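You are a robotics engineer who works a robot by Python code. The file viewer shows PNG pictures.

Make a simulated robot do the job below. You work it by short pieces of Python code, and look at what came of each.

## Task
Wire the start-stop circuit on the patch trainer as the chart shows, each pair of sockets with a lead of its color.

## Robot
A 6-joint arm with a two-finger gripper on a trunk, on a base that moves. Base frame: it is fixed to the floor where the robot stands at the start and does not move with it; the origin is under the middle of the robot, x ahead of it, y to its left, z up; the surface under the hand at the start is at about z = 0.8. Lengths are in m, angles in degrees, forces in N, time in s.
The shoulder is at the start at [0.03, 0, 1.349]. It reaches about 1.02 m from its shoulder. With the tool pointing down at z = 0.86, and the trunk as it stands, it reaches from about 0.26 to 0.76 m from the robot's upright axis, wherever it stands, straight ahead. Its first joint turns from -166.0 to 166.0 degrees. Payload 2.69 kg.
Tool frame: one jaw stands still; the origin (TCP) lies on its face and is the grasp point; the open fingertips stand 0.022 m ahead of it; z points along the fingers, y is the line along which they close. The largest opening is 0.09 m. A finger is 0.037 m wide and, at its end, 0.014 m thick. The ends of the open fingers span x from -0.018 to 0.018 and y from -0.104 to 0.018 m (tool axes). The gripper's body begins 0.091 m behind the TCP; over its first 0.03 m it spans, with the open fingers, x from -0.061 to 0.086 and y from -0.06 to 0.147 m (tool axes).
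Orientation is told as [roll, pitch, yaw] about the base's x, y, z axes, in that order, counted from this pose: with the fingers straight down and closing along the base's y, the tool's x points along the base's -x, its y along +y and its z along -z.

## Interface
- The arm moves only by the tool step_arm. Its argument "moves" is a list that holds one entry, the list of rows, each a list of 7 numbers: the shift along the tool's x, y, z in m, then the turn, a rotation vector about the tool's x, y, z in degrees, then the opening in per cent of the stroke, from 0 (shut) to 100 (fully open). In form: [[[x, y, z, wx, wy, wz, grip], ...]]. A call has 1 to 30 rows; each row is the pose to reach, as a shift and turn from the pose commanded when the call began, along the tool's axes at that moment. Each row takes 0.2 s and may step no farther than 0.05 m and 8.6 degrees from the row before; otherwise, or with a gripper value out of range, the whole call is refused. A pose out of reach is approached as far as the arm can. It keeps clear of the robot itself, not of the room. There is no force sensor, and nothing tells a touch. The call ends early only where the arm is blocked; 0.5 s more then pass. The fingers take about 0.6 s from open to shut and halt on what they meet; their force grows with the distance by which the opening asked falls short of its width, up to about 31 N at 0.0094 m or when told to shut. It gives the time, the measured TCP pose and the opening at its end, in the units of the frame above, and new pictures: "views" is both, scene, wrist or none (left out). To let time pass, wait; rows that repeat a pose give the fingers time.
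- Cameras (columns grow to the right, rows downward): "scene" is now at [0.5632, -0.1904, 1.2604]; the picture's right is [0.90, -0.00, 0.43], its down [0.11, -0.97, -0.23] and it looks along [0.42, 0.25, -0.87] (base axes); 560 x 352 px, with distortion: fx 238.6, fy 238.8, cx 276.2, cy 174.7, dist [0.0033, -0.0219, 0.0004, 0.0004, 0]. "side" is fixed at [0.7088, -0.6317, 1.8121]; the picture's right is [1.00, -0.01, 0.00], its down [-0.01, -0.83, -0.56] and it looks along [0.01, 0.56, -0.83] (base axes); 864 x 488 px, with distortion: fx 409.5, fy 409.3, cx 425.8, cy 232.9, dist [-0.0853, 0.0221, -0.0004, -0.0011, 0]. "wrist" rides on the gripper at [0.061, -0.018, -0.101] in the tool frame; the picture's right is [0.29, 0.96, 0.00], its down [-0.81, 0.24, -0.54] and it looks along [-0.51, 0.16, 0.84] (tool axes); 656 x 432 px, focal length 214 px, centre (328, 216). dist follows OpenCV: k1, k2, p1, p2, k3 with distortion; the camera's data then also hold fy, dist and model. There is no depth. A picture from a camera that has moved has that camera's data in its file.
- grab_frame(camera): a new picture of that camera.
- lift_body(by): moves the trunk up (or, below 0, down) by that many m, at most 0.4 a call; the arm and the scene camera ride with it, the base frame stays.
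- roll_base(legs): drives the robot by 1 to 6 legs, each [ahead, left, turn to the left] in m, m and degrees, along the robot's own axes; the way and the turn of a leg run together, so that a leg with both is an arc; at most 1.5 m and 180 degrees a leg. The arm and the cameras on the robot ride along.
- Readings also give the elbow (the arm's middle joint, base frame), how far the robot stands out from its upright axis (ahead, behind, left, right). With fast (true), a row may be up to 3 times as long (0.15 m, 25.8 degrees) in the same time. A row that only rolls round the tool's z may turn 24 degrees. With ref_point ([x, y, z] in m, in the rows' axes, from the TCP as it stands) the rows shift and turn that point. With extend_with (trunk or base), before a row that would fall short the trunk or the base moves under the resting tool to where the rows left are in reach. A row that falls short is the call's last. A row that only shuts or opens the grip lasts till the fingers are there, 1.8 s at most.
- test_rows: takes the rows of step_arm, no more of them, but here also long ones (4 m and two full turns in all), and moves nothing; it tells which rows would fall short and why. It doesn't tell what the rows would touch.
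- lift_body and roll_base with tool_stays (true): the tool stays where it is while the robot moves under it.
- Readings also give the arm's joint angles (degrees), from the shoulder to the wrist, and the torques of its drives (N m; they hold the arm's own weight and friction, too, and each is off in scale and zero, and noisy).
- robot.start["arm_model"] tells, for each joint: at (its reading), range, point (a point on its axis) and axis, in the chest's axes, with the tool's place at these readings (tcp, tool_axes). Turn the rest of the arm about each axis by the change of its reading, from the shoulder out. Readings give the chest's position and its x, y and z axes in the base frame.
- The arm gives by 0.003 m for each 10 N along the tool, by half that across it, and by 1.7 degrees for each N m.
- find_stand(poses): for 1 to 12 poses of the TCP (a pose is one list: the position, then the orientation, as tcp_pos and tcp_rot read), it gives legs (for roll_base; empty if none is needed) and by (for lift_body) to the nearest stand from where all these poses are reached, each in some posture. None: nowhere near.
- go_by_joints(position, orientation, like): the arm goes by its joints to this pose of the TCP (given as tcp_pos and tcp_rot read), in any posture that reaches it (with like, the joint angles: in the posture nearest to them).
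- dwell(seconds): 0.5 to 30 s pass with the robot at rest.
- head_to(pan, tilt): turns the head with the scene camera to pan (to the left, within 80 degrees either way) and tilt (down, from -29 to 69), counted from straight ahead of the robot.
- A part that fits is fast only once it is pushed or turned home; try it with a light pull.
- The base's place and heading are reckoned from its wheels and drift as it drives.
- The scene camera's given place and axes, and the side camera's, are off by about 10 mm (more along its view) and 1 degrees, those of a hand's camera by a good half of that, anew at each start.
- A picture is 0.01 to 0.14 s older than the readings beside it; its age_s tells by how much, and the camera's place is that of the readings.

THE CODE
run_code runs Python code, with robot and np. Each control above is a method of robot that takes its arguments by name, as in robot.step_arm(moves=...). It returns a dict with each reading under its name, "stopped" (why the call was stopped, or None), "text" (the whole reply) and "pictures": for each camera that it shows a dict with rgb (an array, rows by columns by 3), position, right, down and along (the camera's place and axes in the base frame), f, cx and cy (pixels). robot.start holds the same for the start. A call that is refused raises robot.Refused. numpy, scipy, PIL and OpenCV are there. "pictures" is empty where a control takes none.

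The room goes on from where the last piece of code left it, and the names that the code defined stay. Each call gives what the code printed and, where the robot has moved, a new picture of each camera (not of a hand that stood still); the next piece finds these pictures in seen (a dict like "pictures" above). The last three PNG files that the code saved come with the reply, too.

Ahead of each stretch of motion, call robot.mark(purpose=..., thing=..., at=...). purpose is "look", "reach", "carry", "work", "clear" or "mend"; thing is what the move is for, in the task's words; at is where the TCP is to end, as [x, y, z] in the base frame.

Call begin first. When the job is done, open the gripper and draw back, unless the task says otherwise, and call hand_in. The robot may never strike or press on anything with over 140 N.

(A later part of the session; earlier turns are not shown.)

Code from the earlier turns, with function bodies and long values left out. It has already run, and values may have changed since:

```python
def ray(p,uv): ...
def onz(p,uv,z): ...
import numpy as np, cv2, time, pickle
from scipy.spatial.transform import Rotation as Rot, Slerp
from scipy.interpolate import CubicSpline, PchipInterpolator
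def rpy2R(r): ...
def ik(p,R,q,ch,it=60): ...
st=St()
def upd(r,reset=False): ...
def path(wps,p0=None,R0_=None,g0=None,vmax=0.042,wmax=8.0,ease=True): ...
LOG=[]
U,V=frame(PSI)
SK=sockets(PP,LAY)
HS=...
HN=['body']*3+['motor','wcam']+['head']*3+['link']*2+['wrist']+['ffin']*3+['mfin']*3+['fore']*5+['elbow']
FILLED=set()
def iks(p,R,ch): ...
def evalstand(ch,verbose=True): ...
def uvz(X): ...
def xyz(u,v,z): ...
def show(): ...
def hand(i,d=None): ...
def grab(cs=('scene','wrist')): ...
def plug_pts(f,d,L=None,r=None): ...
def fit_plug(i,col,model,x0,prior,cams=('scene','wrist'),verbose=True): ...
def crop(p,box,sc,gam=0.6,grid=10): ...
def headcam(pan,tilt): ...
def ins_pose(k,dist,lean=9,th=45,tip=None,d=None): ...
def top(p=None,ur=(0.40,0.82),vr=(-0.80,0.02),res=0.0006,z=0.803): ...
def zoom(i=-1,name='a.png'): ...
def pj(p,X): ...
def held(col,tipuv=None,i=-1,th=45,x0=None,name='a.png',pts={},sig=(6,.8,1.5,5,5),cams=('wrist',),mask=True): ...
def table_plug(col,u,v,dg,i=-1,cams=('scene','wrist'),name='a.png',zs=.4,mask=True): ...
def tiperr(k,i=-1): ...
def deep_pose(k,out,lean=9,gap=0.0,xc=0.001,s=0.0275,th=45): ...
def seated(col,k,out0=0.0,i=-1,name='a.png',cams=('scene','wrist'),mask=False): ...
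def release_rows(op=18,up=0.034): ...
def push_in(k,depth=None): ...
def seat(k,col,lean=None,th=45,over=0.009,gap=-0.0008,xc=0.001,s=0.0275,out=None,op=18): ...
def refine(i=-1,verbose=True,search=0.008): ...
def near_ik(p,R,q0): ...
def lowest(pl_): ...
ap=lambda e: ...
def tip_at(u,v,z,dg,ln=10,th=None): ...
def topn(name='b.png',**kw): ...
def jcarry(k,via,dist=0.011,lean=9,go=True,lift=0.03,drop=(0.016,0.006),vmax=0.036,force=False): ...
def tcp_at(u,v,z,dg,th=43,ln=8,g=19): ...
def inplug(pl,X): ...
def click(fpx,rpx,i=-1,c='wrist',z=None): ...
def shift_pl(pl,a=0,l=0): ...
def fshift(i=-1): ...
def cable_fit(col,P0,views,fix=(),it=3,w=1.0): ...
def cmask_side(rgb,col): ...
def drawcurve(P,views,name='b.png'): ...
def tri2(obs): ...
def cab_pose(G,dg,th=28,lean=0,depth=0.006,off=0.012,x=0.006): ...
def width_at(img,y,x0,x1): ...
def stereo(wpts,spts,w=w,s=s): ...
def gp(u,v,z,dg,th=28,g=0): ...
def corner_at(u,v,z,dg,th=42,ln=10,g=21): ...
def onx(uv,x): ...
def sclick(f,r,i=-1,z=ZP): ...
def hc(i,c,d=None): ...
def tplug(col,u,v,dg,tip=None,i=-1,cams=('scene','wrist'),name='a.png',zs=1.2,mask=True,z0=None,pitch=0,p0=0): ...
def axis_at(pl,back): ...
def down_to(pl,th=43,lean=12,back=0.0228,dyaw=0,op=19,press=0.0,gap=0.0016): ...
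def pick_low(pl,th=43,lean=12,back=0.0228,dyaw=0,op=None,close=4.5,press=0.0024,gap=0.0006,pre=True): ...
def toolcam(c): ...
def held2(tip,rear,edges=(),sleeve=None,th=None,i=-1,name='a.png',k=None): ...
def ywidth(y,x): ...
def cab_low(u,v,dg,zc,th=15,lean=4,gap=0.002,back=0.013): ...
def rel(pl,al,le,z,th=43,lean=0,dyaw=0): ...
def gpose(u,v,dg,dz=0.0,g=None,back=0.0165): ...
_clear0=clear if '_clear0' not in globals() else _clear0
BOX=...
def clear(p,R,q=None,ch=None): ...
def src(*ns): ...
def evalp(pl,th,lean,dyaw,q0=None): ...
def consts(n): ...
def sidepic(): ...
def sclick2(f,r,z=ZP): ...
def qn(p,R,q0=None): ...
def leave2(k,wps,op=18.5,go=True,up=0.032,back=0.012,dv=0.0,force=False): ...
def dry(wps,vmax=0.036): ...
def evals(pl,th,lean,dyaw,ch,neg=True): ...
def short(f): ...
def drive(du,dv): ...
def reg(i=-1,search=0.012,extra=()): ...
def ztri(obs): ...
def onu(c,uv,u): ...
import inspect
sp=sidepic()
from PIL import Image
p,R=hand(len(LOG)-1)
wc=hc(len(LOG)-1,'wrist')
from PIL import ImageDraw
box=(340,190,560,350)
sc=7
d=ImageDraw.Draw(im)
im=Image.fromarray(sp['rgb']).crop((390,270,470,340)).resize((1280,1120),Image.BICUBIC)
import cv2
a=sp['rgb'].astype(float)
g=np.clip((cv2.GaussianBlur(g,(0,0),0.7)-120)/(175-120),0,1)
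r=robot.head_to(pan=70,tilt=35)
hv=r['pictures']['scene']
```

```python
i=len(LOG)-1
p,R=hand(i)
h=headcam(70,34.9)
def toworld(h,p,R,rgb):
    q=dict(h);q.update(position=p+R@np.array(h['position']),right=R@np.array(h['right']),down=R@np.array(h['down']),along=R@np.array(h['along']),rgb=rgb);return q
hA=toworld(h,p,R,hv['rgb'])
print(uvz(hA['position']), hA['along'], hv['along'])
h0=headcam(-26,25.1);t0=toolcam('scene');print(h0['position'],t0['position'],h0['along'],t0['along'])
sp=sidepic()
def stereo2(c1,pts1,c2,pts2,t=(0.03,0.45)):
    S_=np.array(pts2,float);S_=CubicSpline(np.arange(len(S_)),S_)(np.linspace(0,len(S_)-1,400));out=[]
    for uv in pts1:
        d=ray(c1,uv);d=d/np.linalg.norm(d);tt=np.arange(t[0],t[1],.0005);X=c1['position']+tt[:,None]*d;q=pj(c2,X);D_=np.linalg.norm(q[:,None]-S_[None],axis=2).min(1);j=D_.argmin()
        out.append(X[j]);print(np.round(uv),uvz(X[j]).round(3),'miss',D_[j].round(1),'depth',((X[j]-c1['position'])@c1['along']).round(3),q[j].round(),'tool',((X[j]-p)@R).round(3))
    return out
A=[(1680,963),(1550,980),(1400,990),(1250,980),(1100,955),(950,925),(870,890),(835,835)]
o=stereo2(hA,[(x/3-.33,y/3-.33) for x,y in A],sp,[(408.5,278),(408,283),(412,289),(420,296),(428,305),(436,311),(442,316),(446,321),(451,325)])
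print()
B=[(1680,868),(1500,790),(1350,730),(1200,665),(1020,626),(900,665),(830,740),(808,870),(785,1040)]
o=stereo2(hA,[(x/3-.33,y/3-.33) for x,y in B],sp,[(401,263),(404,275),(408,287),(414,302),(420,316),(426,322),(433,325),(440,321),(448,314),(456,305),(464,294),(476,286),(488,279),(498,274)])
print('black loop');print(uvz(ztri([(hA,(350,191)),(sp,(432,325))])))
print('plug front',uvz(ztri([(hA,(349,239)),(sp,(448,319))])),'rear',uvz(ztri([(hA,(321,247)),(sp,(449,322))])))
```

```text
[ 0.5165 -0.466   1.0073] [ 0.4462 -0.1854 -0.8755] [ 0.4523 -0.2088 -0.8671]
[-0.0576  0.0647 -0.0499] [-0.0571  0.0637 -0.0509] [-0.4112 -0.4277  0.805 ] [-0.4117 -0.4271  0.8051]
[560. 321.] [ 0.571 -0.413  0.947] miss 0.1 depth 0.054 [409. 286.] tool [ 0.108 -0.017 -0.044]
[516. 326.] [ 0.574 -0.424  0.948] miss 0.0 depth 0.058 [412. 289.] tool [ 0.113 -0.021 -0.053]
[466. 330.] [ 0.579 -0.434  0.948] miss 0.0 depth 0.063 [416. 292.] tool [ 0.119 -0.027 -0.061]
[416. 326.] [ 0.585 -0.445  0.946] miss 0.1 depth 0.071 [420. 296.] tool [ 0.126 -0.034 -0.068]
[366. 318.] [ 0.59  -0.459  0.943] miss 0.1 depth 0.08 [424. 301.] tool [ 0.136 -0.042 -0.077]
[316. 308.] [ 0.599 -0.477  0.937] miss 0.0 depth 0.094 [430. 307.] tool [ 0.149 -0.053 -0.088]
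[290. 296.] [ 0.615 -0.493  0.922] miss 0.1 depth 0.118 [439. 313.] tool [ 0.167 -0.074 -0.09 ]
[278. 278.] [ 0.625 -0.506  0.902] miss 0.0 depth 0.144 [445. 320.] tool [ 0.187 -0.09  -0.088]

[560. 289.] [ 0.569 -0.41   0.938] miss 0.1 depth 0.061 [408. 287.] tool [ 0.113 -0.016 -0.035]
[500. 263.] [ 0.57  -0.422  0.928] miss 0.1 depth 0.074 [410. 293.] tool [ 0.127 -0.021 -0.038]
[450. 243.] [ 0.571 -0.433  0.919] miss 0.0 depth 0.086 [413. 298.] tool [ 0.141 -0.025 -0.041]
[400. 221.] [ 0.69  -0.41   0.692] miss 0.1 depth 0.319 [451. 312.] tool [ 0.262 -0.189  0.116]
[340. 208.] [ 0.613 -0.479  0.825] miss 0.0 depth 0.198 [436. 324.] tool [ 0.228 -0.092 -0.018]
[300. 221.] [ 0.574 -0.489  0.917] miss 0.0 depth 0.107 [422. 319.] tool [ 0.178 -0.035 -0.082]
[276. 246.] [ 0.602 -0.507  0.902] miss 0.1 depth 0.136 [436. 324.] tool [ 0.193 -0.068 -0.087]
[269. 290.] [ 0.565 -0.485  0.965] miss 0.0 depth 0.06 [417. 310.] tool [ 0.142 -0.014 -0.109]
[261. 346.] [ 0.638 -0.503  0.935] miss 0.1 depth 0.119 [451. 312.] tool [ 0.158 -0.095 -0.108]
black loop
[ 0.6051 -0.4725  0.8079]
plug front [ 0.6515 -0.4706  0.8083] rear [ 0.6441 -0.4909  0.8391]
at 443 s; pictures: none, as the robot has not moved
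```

```python
FILLED.discard(21) if isinstance(FILLED,set) else FILLED.remove(21)
print(FILLED)
r=robot.head_to(pan=-26,tilt=25.1)
print(r['text'])
grab()
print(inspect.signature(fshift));print(fshift())
via=[tip_at(0.625,-0.295,1.02,52,8),tip_at(0.68,-0.318,1.03,26,4),tip_at(0.73,-0.334,1.028,5,2)]
pl_=jcarry(8,via,lean=1,lift=0,dist=0.010,go=False)
for p_,R_,g_ in pl_:
    print(uvz(p_).round(3),'wcam',uvz(p_+R_@np.array([.072,-.02,-.115])).round(3))
show()
```

```text
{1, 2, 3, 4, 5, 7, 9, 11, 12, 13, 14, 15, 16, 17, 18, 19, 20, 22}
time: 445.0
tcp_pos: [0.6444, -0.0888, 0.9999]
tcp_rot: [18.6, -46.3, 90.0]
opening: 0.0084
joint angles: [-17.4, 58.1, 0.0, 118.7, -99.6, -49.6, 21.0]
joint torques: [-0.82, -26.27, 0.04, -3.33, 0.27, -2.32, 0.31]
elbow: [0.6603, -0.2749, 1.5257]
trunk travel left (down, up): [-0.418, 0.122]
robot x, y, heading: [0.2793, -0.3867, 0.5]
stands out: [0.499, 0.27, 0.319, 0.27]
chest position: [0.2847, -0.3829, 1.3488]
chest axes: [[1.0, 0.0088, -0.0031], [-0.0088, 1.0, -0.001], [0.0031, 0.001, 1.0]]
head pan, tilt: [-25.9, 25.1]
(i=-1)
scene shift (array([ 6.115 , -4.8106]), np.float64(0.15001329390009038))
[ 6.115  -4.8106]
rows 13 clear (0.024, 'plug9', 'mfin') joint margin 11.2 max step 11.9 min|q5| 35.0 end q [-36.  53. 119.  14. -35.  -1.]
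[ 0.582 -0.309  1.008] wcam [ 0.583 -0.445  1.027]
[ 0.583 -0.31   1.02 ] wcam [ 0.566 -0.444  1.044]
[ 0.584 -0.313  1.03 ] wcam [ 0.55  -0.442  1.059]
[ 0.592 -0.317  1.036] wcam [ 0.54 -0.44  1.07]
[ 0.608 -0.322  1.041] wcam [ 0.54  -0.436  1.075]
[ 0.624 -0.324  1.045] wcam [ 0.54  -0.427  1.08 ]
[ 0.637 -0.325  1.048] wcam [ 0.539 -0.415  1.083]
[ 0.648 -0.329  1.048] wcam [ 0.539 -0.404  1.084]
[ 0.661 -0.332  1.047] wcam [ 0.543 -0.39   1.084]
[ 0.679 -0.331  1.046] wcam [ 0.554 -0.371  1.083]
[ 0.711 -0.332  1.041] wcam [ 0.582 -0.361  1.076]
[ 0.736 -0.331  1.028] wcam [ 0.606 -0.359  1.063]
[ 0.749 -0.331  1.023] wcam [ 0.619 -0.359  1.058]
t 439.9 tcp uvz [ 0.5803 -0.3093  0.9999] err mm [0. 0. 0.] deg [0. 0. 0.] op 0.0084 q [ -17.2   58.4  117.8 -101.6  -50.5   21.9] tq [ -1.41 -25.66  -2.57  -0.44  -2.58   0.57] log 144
at 445 s; pictures: scene, wrist, side
```

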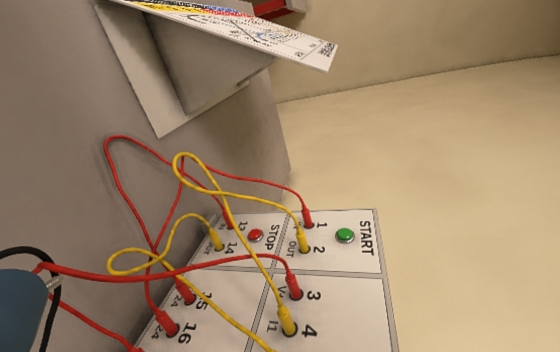

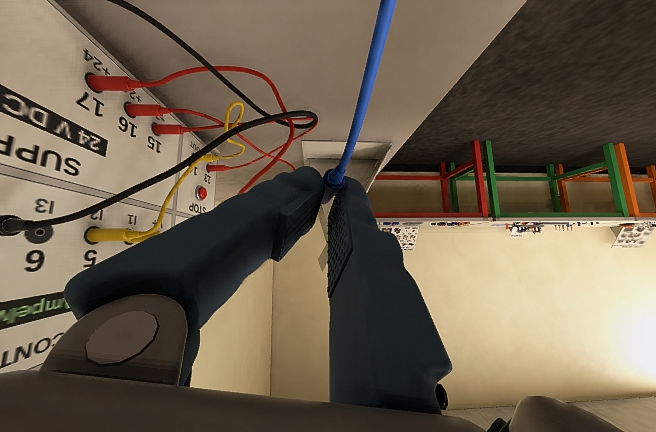

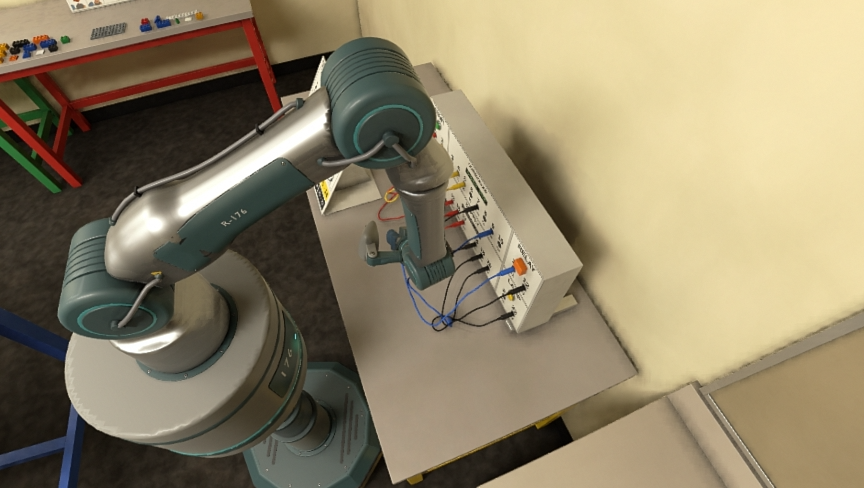

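```python
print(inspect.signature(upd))
o_p,o_R=st.cp.copy(),st.cR.copy()
upd(r)
print([k for k in vars(st)])
st.cp=np.array(r['tcp_pos'],float);st.cR=rpy2R(r['tcp_rot'])
print(uvz(st.cp),(st.cp-o_p)*1000,np.degrees(Rot.from_matrix(o_R.T@st.cR).as_rotvec()),st.q,st.g)
grab();print(fshift());show()
via=[tip_at(0.635,-0.295,1.02,52,8),tip_at(0.69,-0.318,1.03,26,4),tip_at(0.735,-0.334,1.028,5,2)]
pl_=jcarry(8,via,lean=1,lift=0,dist=0.011,go=False)
print(pl_[0][2],len(LOG))
```

```text
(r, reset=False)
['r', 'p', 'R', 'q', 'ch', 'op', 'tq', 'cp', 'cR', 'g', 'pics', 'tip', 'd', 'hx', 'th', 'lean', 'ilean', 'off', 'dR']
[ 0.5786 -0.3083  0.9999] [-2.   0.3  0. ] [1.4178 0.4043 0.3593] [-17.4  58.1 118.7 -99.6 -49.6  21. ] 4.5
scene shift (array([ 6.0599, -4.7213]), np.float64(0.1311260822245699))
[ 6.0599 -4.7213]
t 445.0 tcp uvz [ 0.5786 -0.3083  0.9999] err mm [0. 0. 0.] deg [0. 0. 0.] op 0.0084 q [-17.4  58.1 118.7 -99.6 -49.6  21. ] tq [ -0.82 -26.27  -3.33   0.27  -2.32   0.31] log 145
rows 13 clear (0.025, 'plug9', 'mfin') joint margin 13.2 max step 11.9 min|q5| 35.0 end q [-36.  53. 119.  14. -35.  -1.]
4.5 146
at 445 s; pictures: none, as the robot has not moved
```

```python
print([(i,np.round(LOG[i]['ss'],1).tolist()) for i in range(120,len(LOG)) if 'ss' in LOG[i]])
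print(fshift(143))
zoom()
```

```text
[(121, [8.4, -3.5]), (133, [2.1, 4.8]), (141, [7.4, -4.1])]
scene shift (array([ 4.636, -4.692]), np.float64(0.1574760448144387))
[ 4.636 -4.692]
at 445 s; pictures: a.png
```

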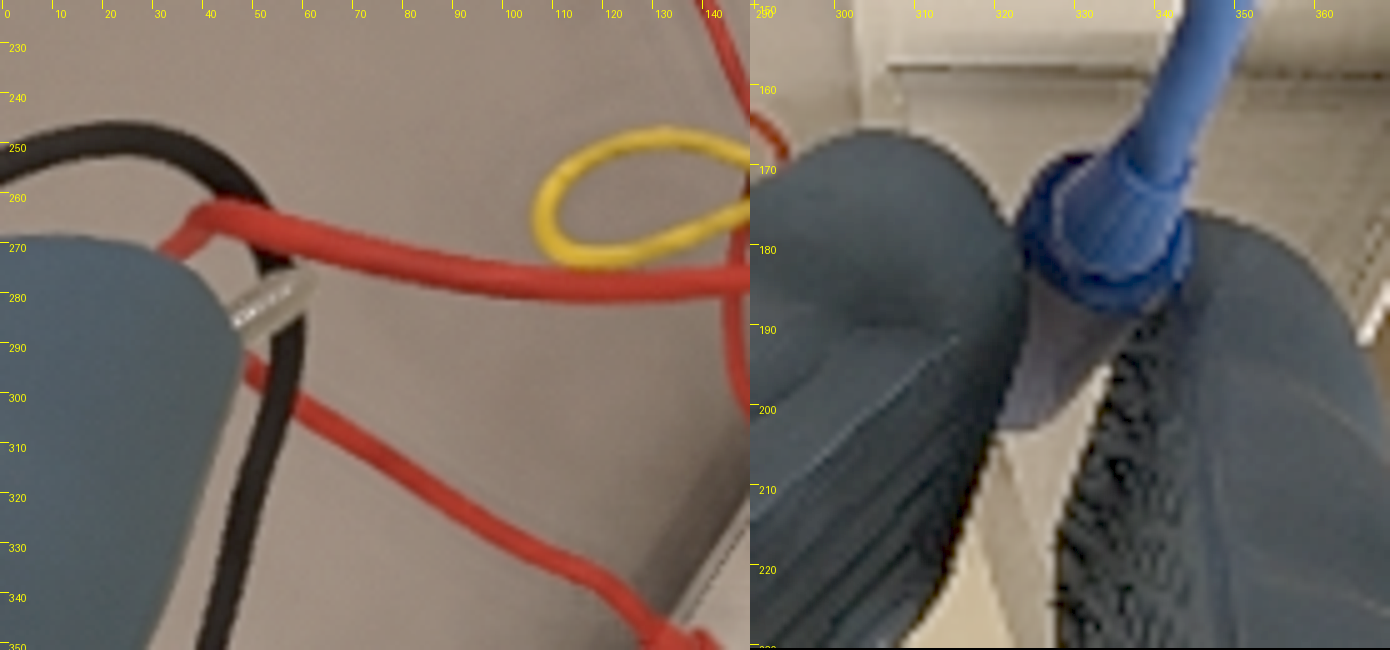

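```python
robot.mark(purpose='carry',thing='blue lead 8-11, plug to socket 8',at=[float(x) for x in pl_[-1][0]])
pl_=jcarry(8,via,lean=1,lift=0,dist=0.011)
```

```text
rows 13 clear (0.025, 'plug9', 'mfin') joint margin 13.2 max step 11.9 min|q5| 35.0 end q [-36.  53. 119.  14. -35.  -1.]
t 448.0 tcp uvz [ 0.7484 -0.3309  1.0225] err mm [ 0.2  0.4 -0.8] deg [0.26 0.19 0.15] op 0.0084 q [-36.5  52.4 119.5  13.9 -35.2  -1. ] tq [ -0.16 -27.51  -4.22   0.04  -2.16   0.43] log 146
log 146 {'w': ([6, 10], 17), 's': ([8], 7)} d mm [-1.1 -0.3  0.3] sd [0.1  0.07 0.1 ] chi 1.18
hand-cmd mm [-1.5 -0.1  0.2] deg [0.21 0.07 0.12] corner z 0.9951
at 449 s; pictures: scene, wrist, side, a.png
```

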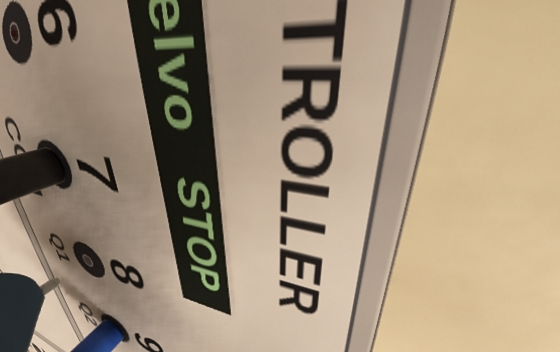

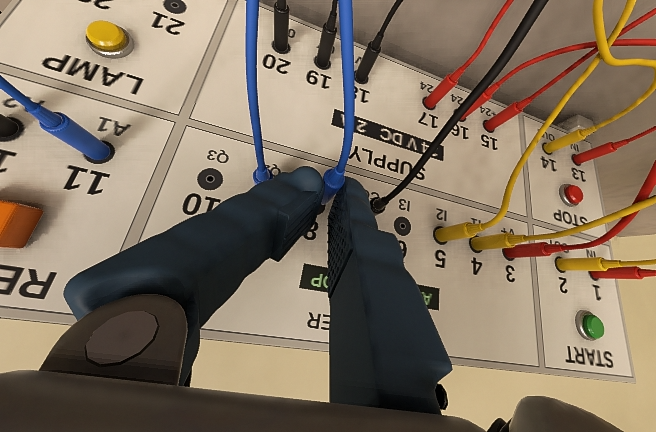

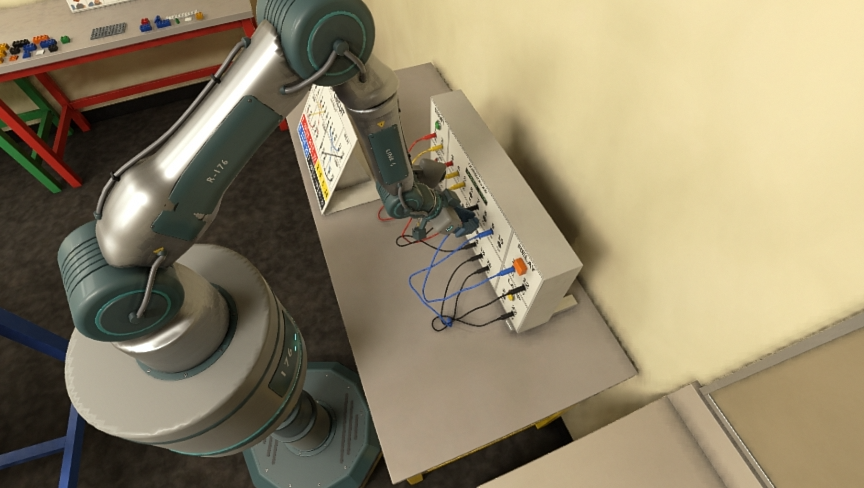

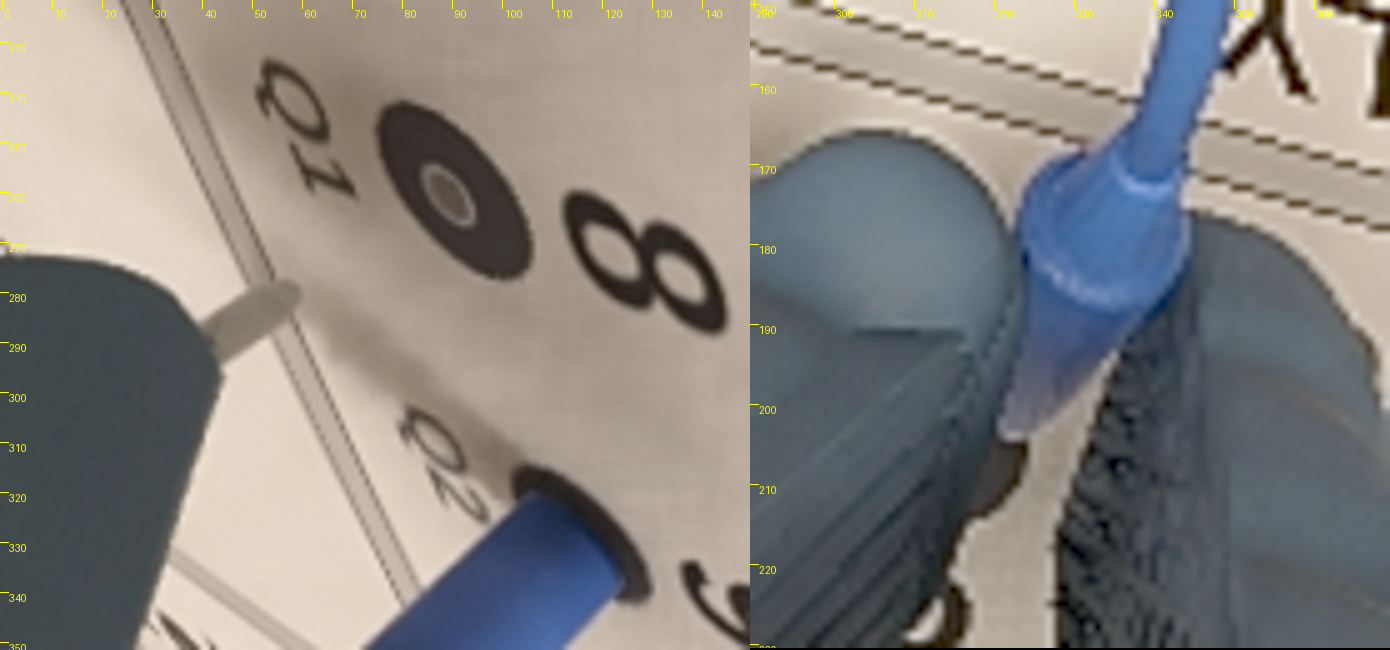

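```python
print(held('b',(58.7,279.6),th=42,x0=st.hx,pts={8:SK[8]},mask=False))
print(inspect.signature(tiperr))
print(tiperr(8))
```

```text
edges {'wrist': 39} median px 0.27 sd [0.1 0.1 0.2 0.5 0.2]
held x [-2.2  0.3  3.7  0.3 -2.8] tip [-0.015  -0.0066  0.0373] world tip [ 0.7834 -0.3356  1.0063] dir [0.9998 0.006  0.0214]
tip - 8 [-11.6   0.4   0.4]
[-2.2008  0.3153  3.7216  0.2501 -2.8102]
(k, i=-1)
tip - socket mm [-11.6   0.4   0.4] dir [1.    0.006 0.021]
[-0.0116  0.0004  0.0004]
at 449 s; pictures: a.png
```

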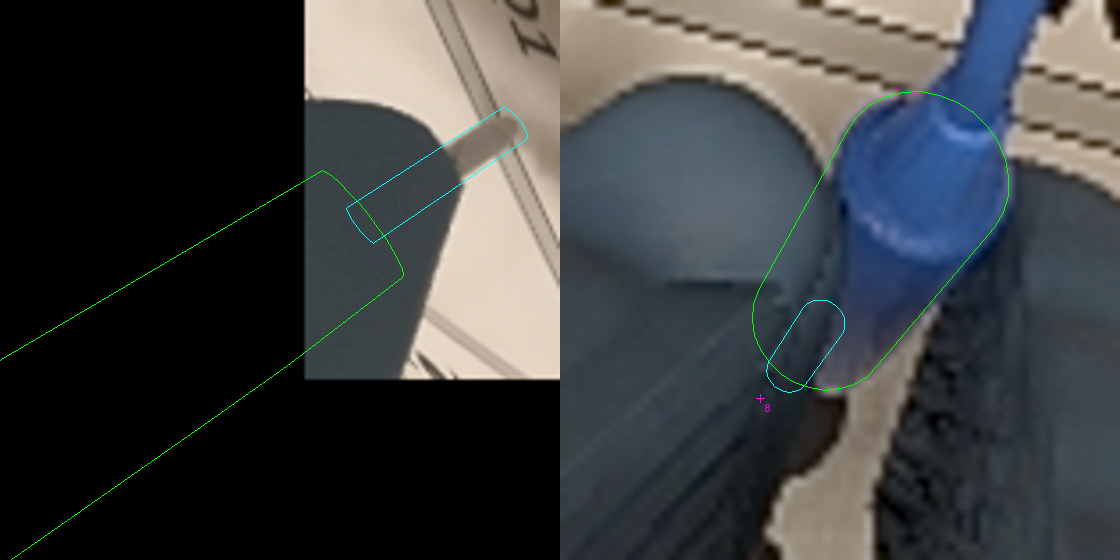

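```python
robot.mark(purpose='work',thing='blue plug into socket 8',at=[float(x) for x in st.cp+0.018*U])
push_in(8,0.007)
```

```text
tip - socket mm [-11.6   0.4   0.4] dir [1.    0.006 0.021]
t 450.1 tcp uvz [ 0.7675 -0.3319  1.0233] err mm [-1.2 -0.5 -0.3] deg [0.1  0.15 0.06] op 0.0084 q [-35.8  52.8 115.7  15.6 -30.6  -3.3] tq [  1.28 -30.24  -6.87   0.19  -2.87   0.6 ] log 147
log 147 {'w': ([6, 10], 22), 's': ([], 3)} d mm [-1.  -0.5  0.3] sd [0.08 0.07 0.06] chi 0.88
hand-cmd mm [-2.7 -0.9  0.1] deg [-0.02  0.21  0.1 ] corner z 0.9954
tip - socket mm [ 7.2 -0.9 -0.1] dir [ 1.    -0.    -0.003]
room mm 8.3
at 450 s; pictures: scene, wrist, side, a.png
```

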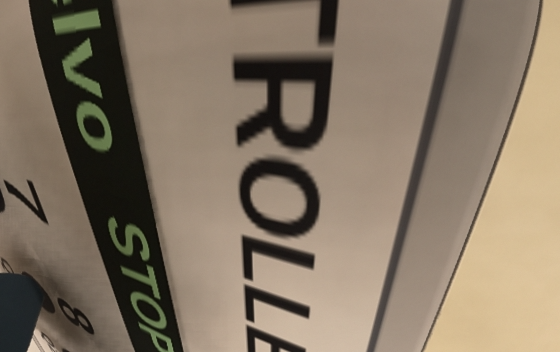

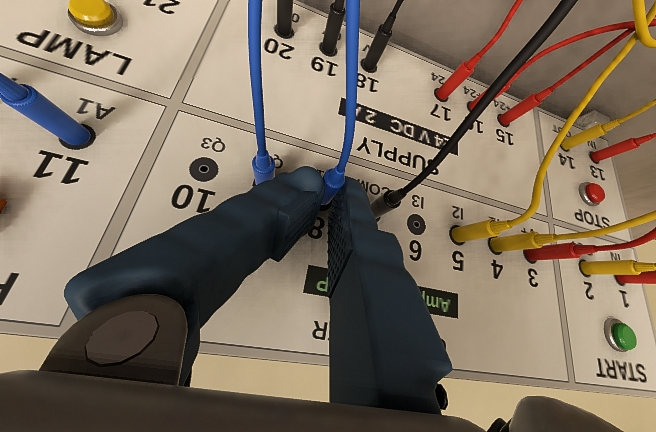

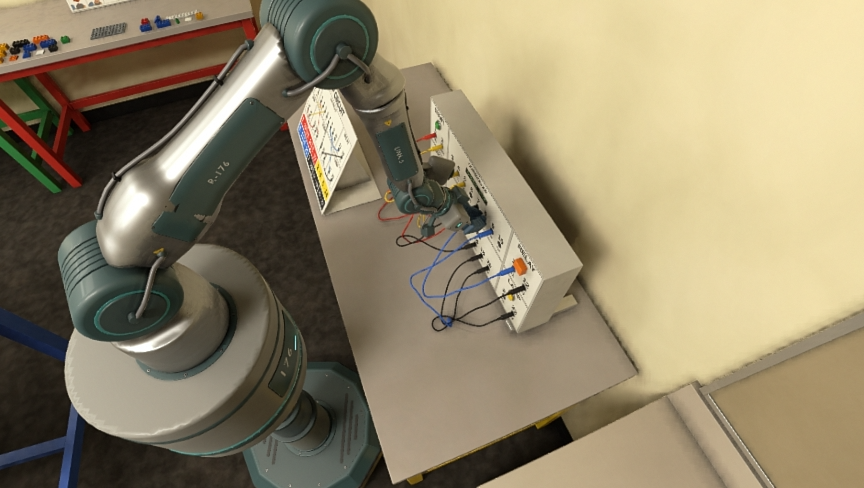

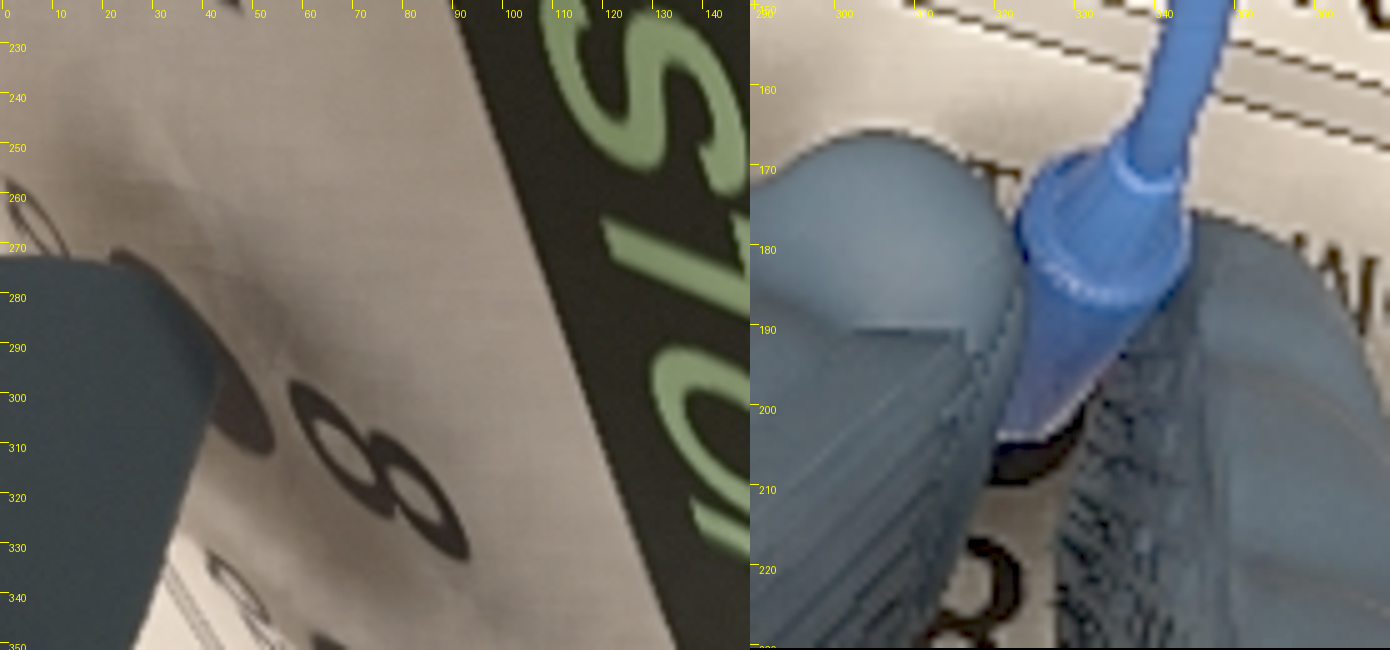

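```python
robot.mark(purpose='work',thing='press blue plug home in socket 8',at=[float(x) for x in st.cp])
seat(8,'b',lean=1,th=45,op=17.5)
```

```text
tip - socket mm [ 7.2 -0.9 -0.1] dir [ 1.    -0.    -0.003]
rows 13 clear (0.008, 'plug9', 'mfin') joint margin 30.0 max step 3.6 min|q5| 31.0 end q [-37.  56. 116.  19. -37.  -2.]
t 453.8 tcp uvz [ 0.7614 -0.3295  1.0123] err mm [-1.   1.9  0.2] deg [-0.01  0.26  0.15] op 0.0107 q [-37.5  55.2 116.5  19.3 -37.1  -2.7] tq [  1.55 -26.23  -3.53   0.99  -1.28   0.53] log 148
log 148 {'w': ([6, 10], 19), 's': ([], 3)} d mm [ 0.7 -0.8  0.5] sd [0.08 0.08 0.07] chi 0.97
hand-cmd mm [0.2 0.5 0.6] deg [-0.04  0.17  0.12] corner z 0.9845
  edges {'scene': 25, 'wrist': 21} median px 0.15 sd [0.1 0.4 0.4 0.1 0.1]
socket 8 gap mm 0.1 pitch,yaw [ 0.9 -2. ] off [-0.5 -0.6]
at 454 s; pictures: scene, wrist, side, a.png
```

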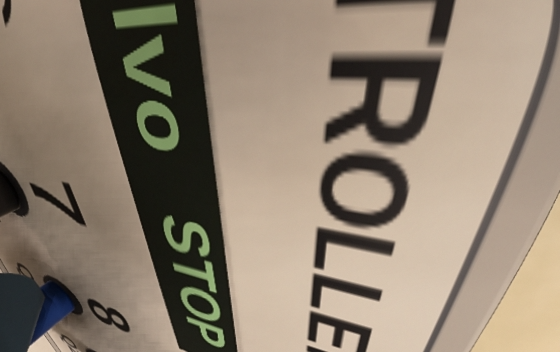

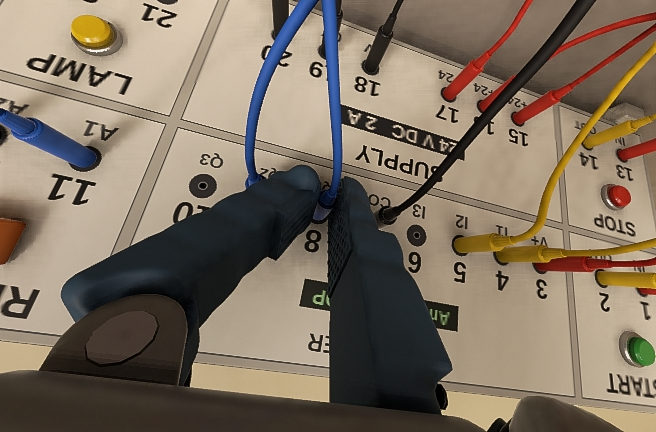

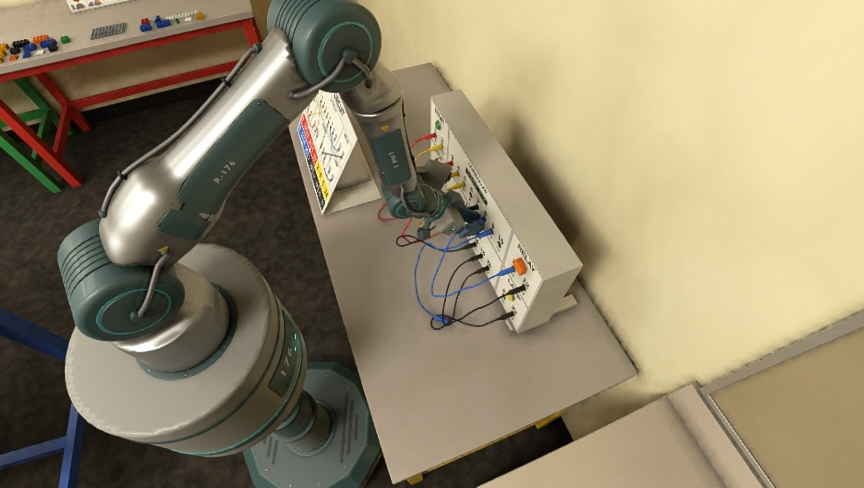

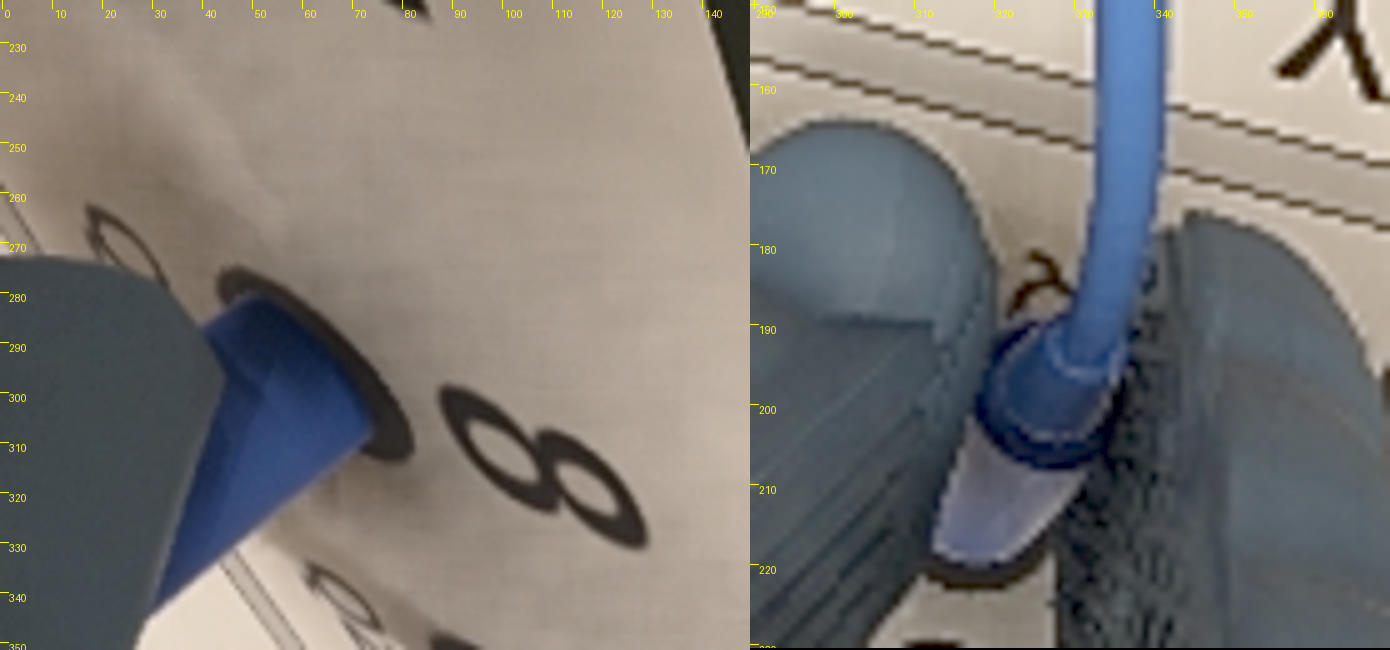

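```python
sp=sidepic()
crop(sp,(385,215,535,345),10,0.8,10).save('a.png')
print(FILLED)
```

```text
{1, 2, 3, 4, 5, 7, 8, 9, 11, 12, 13, 14, 15, 16, 17, 18, 19, 20, 22}
at 454 s; pictures: a.png
```

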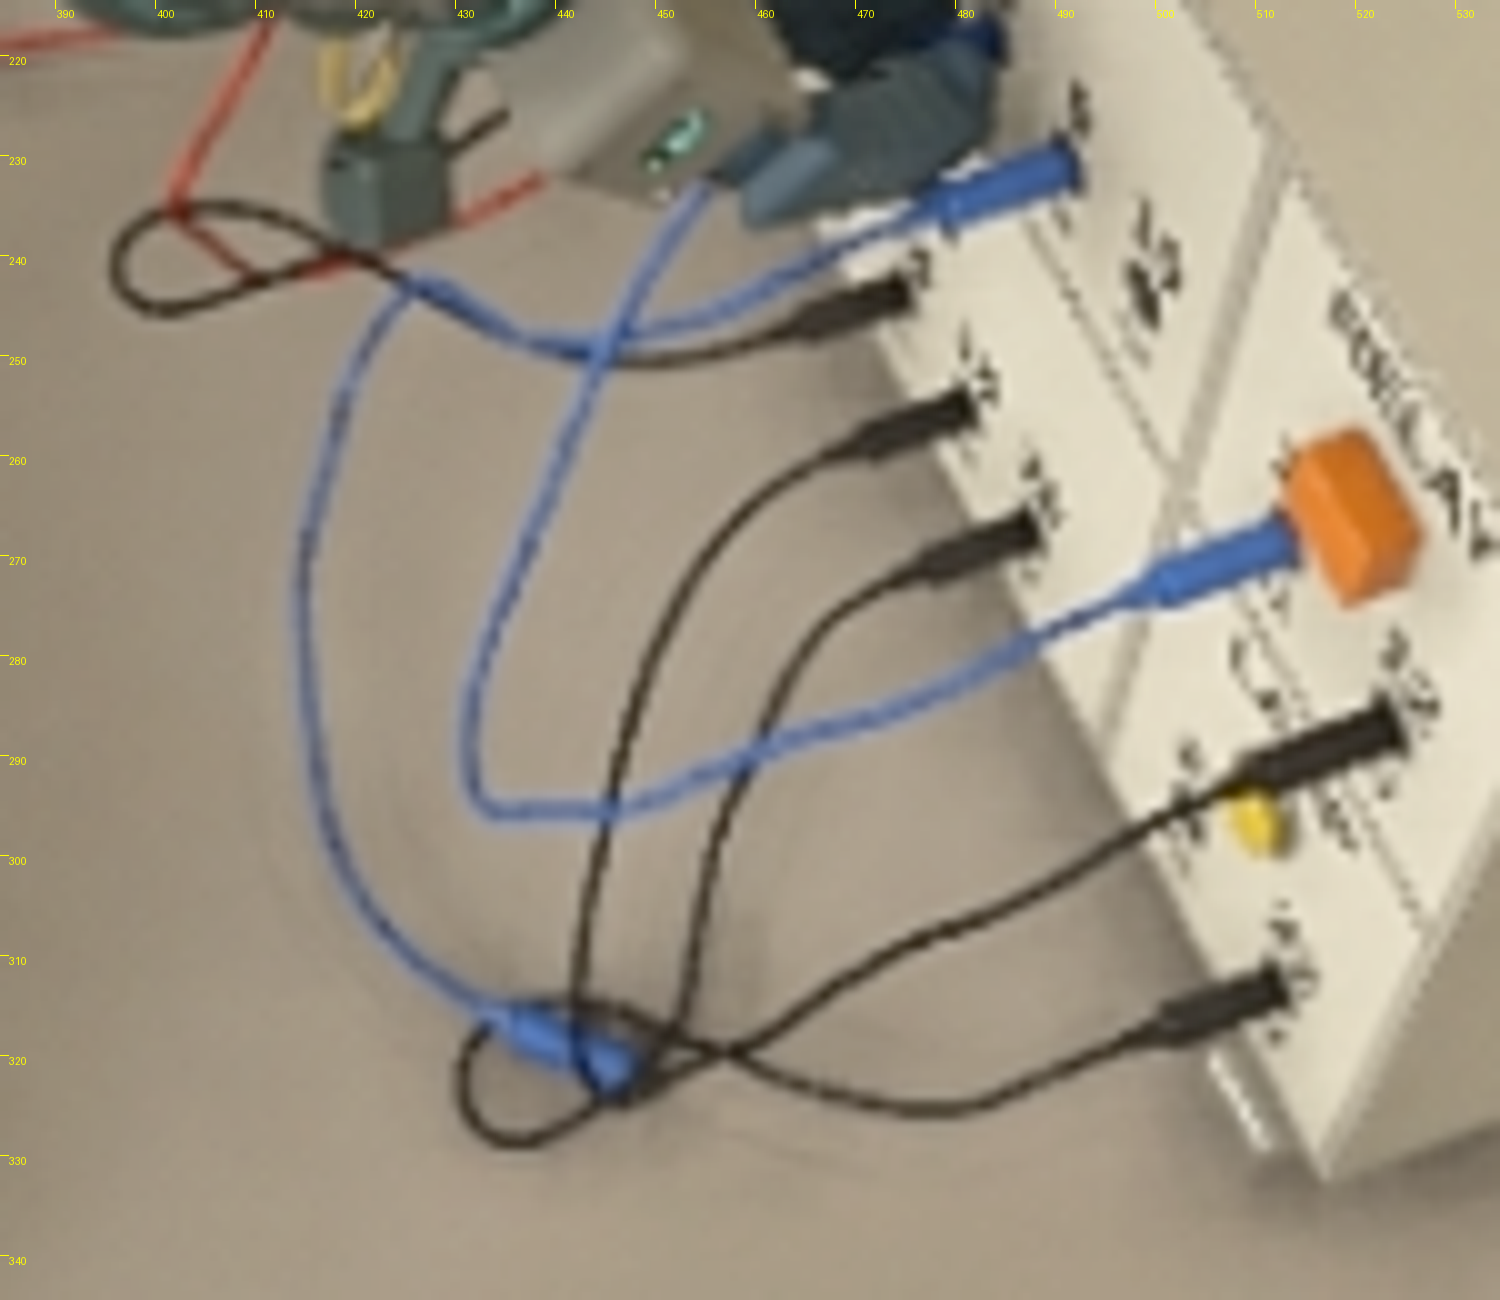

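```python
sd=sp
for z in (0.807,0.82,0.835):
    print(z,uvz(onz(sp,(435.5,316.5),z)).round(3),uvz(onz(sp,(447.5,321.5),z)).round(3))
wps=[tcp_at(0.66,-0.34,1.07,-8,42,3,19),tcp_at(0.575,-0.365,1.035,-28,40,6,19),tcp_at(0.54,-0.39,0.95,-38,38,8,19)]
pl_=leave2(8,wps,op=17.5,back=0.02,up=0.032,go=False)
q=st.q.copy()
for p_,R_,g_ in pl_:
    q,e=ik(p_,R_,q,st.ch)
    print(uvz(p_).round(3),'wcam',uvz(p_+R_@np.array([.072,-.02,-.115])).round(3),'head',uvz(p_+R_@np.array([-.032,.078,-.108])).round(3),q.round(0),clear(p_,R_,q,st.ch))
```

```text
0.807 [ 0.623 -0.453  0.807] [ 0.647 -0.477  0.807]
0.82 [ 0.621 -0.458  0.82 ] [ 0.645 -0.482  0.82 ]
0.835 [ 0.619 -0.464  0.835] [ 0.642 -0.487  0.835]
rows 7 clear (0.032, 'chest', 'wrist') joint margin 5.5 max step 15.7 min|q5| 39.0 end q [-50.  63. 138.  42. -52.  36.]
lowest finger z 0.968 first rows [[0.762, -0.33, 1.012], [0.754, -0.33, 1.032], [0.719, -0.332, 1.058]]
[ 0.762 -0.331  1.012] wcam [ 0.63  -0.352  1.042] head [ 0.709 -0.255  1.112] [-37.  55. 117.  18. -37.  -2.] (0.001, 'plug9', 'mfin')
[ 0.762 -0.33   1.012] wcam [ 0.63  -0.351  1.042] head [ 0.709 -0.254  1.112] [-37.  55. 116.  19. -37.  -2.] (0.001, 'plug9', 'mfin')
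[ 0.754 -0.33   1.032] wcam [ 0.621 -0.351  1.062] head [ 0.699 -0.253  1.132] [-37.  52. 119.  19. -37.  -2.] (0.023, 'plug9', 'mfin')
[ 0.719 -0.332  1.058] wcam [ 0.587 -0.35   1.09 ] head [ 0.668 -0.255  1.159] [-39.  47. 126.  21. -38.  -2.] (0.063, 'plug9', 'mfin')
[ 0.678 -0.337  1.071] wcam [ 0.546 -0.346  1.106] head [ 0.635 -0.259  1.176] [-41.  43. 132.  25. -39.   1.] (0.101, 'plug8', 'ffin')
[ 0.636 -0.344  1.062] wcam [ 0.505 -0.339  1.101] head [ 0.606 -0.264  1.17 ] [-44.  43. 137.  31. -41.   6.] (0.107, 'chest', 'wrist')
[ 0.6   -0.353  1.049] wcam [ 0.471 -0.33   1.09 ] head [ 0.583 -0.272  1.159] [-47.  45. 140.  38. -43.  12.] (0.081, 'chest', 'wrist')
[ 0.575 -0.365  1.034] wcam [ 0.449 -0.326  1.074] head [ 0.567 -0.285  1.145] [-50.  48. 141.  43. -47.  19.] (0.059, 'chest', 'wrist')
[ 0.557 -0.379  0.998] wcam [ 0.436 -0.328  1.039] head [ 0.557 -0.302  1.111] [-50.  54. 141.  43. -50.  28.] (0.043, 'chest', 'wrist')
[ 0.545 -0.387  0.967] wcam [ 0.427 -0.331  1.009] head [ 0.549 -0.311  1.081] [-50.  60. 139.  42. -52.  33.] (0.035, 'chest', 'wrist')
[ 0.54 -0.39  0.95] wcam [ 0.423 -0.332  0.993] head [ 0.546 -0.315  1.065] [-50.  63. 138.  42. -52.  36.] (0.032, 'chest', 'wrist')
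at 454 s; pictures: none, as the robot has not moved
```

```python
print(st.ch)
try: print(uvz(st.ch[0]))
except Exception as e: print(e)
import dis
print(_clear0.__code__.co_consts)
print(BOX)
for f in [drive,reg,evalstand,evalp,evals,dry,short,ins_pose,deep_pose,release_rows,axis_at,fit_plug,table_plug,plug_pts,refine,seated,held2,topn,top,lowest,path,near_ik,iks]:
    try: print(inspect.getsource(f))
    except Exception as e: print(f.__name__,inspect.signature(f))
```

```text
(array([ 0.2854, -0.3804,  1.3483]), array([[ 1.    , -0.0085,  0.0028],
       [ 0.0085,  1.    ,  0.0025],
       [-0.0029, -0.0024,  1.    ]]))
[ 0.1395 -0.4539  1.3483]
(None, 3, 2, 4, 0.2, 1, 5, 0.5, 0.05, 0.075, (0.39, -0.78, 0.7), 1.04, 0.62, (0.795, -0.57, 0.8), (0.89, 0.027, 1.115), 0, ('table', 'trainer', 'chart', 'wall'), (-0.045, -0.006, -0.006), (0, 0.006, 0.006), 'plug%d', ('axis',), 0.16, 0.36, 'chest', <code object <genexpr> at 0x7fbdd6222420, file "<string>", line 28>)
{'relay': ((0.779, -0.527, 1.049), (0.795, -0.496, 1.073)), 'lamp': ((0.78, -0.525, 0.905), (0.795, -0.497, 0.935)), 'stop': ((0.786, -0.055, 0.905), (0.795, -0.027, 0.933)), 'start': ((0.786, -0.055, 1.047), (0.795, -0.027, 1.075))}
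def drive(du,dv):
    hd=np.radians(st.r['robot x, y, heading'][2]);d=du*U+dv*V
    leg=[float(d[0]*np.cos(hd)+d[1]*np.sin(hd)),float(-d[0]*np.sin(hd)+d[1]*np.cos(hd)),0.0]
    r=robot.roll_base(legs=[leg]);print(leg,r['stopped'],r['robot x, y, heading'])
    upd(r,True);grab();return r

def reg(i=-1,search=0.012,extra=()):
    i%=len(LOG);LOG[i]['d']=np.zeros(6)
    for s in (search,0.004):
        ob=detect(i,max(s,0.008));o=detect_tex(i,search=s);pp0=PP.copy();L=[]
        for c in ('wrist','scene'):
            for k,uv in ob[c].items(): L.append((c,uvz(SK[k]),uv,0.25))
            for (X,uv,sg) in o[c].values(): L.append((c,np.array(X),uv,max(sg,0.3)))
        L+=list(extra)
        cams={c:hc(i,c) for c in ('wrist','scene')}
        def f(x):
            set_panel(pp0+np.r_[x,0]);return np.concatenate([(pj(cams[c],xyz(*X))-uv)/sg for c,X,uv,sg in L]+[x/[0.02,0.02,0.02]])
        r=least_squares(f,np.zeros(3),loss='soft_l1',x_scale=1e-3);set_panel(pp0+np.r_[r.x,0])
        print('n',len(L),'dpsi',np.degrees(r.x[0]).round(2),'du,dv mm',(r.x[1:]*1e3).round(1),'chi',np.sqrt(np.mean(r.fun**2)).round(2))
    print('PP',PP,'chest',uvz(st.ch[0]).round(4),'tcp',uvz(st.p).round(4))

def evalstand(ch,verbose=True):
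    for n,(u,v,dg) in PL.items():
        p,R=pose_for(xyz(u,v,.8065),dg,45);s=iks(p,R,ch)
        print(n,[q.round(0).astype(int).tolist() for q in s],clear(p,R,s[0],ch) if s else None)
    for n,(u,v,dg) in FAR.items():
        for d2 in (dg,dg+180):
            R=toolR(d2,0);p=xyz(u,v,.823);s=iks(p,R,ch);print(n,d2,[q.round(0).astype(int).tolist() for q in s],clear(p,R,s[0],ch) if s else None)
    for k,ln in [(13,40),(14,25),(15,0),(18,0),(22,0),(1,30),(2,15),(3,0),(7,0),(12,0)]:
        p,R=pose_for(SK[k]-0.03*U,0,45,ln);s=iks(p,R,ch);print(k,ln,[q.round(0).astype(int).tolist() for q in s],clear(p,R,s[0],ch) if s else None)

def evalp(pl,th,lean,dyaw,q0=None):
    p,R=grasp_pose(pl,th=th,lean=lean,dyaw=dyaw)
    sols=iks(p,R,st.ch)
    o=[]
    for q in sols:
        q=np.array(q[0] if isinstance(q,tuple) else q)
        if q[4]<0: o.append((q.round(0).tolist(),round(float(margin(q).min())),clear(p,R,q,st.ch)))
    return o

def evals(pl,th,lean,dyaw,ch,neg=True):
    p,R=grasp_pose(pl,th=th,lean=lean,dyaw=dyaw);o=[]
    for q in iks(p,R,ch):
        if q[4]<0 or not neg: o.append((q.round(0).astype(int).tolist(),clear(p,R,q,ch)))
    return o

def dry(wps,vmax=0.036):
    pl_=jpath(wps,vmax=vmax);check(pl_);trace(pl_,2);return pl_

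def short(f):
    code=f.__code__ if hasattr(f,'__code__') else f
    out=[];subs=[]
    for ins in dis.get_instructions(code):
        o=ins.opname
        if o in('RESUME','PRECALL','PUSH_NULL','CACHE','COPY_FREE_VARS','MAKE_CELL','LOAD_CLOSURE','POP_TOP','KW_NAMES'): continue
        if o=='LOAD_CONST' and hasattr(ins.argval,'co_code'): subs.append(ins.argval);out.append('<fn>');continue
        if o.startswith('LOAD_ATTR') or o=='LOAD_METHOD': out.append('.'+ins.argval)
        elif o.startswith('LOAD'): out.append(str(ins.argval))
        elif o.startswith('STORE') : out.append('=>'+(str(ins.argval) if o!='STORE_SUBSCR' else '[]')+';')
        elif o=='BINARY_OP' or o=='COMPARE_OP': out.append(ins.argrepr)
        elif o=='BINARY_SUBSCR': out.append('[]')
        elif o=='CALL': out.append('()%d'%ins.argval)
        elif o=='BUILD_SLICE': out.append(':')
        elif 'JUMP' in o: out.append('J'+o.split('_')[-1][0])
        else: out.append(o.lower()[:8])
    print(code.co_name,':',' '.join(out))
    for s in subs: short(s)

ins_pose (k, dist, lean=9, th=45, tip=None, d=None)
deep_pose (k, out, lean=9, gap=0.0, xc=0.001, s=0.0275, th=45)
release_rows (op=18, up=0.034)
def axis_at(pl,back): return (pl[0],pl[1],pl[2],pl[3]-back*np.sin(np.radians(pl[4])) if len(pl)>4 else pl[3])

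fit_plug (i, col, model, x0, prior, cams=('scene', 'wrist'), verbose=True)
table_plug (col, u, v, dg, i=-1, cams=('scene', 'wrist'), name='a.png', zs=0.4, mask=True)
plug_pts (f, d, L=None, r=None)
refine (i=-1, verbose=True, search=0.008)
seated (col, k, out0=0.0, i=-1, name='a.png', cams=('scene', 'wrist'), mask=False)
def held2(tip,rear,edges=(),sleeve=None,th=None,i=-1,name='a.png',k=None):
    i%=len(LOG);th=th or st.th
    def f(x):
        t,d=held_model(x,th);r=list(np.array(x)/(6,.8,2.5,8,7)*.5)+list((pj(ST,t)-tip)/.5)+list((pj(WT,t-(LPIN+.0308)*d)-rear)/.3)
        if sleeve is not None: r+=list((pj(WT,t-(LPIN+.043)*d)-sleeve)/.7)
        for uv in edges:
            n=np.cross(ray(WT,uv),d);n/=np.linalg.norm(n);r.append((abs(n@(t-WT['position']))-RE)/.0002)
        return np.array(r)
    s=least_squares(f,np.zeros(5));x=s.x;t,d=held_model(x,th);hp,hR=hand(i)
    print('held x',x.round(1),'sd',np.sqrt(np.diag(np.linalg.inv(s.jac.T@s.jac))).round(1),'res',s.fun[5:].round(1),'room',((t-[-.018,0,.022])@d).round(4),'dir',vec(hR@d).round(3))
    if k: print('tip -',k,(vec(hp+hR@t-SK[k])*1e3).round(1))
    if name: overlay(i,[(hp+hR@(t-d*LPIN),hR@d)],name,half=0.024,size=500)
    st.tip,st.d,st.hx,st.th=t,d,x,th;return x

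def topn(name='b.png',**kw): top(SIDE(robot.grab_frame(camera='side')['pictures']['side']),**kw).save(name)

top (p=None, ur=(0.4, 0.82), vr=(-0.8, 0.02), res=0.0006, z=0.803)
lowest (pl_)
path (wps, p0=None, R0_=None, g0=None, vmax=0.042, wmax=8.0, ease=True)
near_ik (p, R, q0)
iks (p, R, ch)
at 454 s; pictures: none, as the robot has not moved
```

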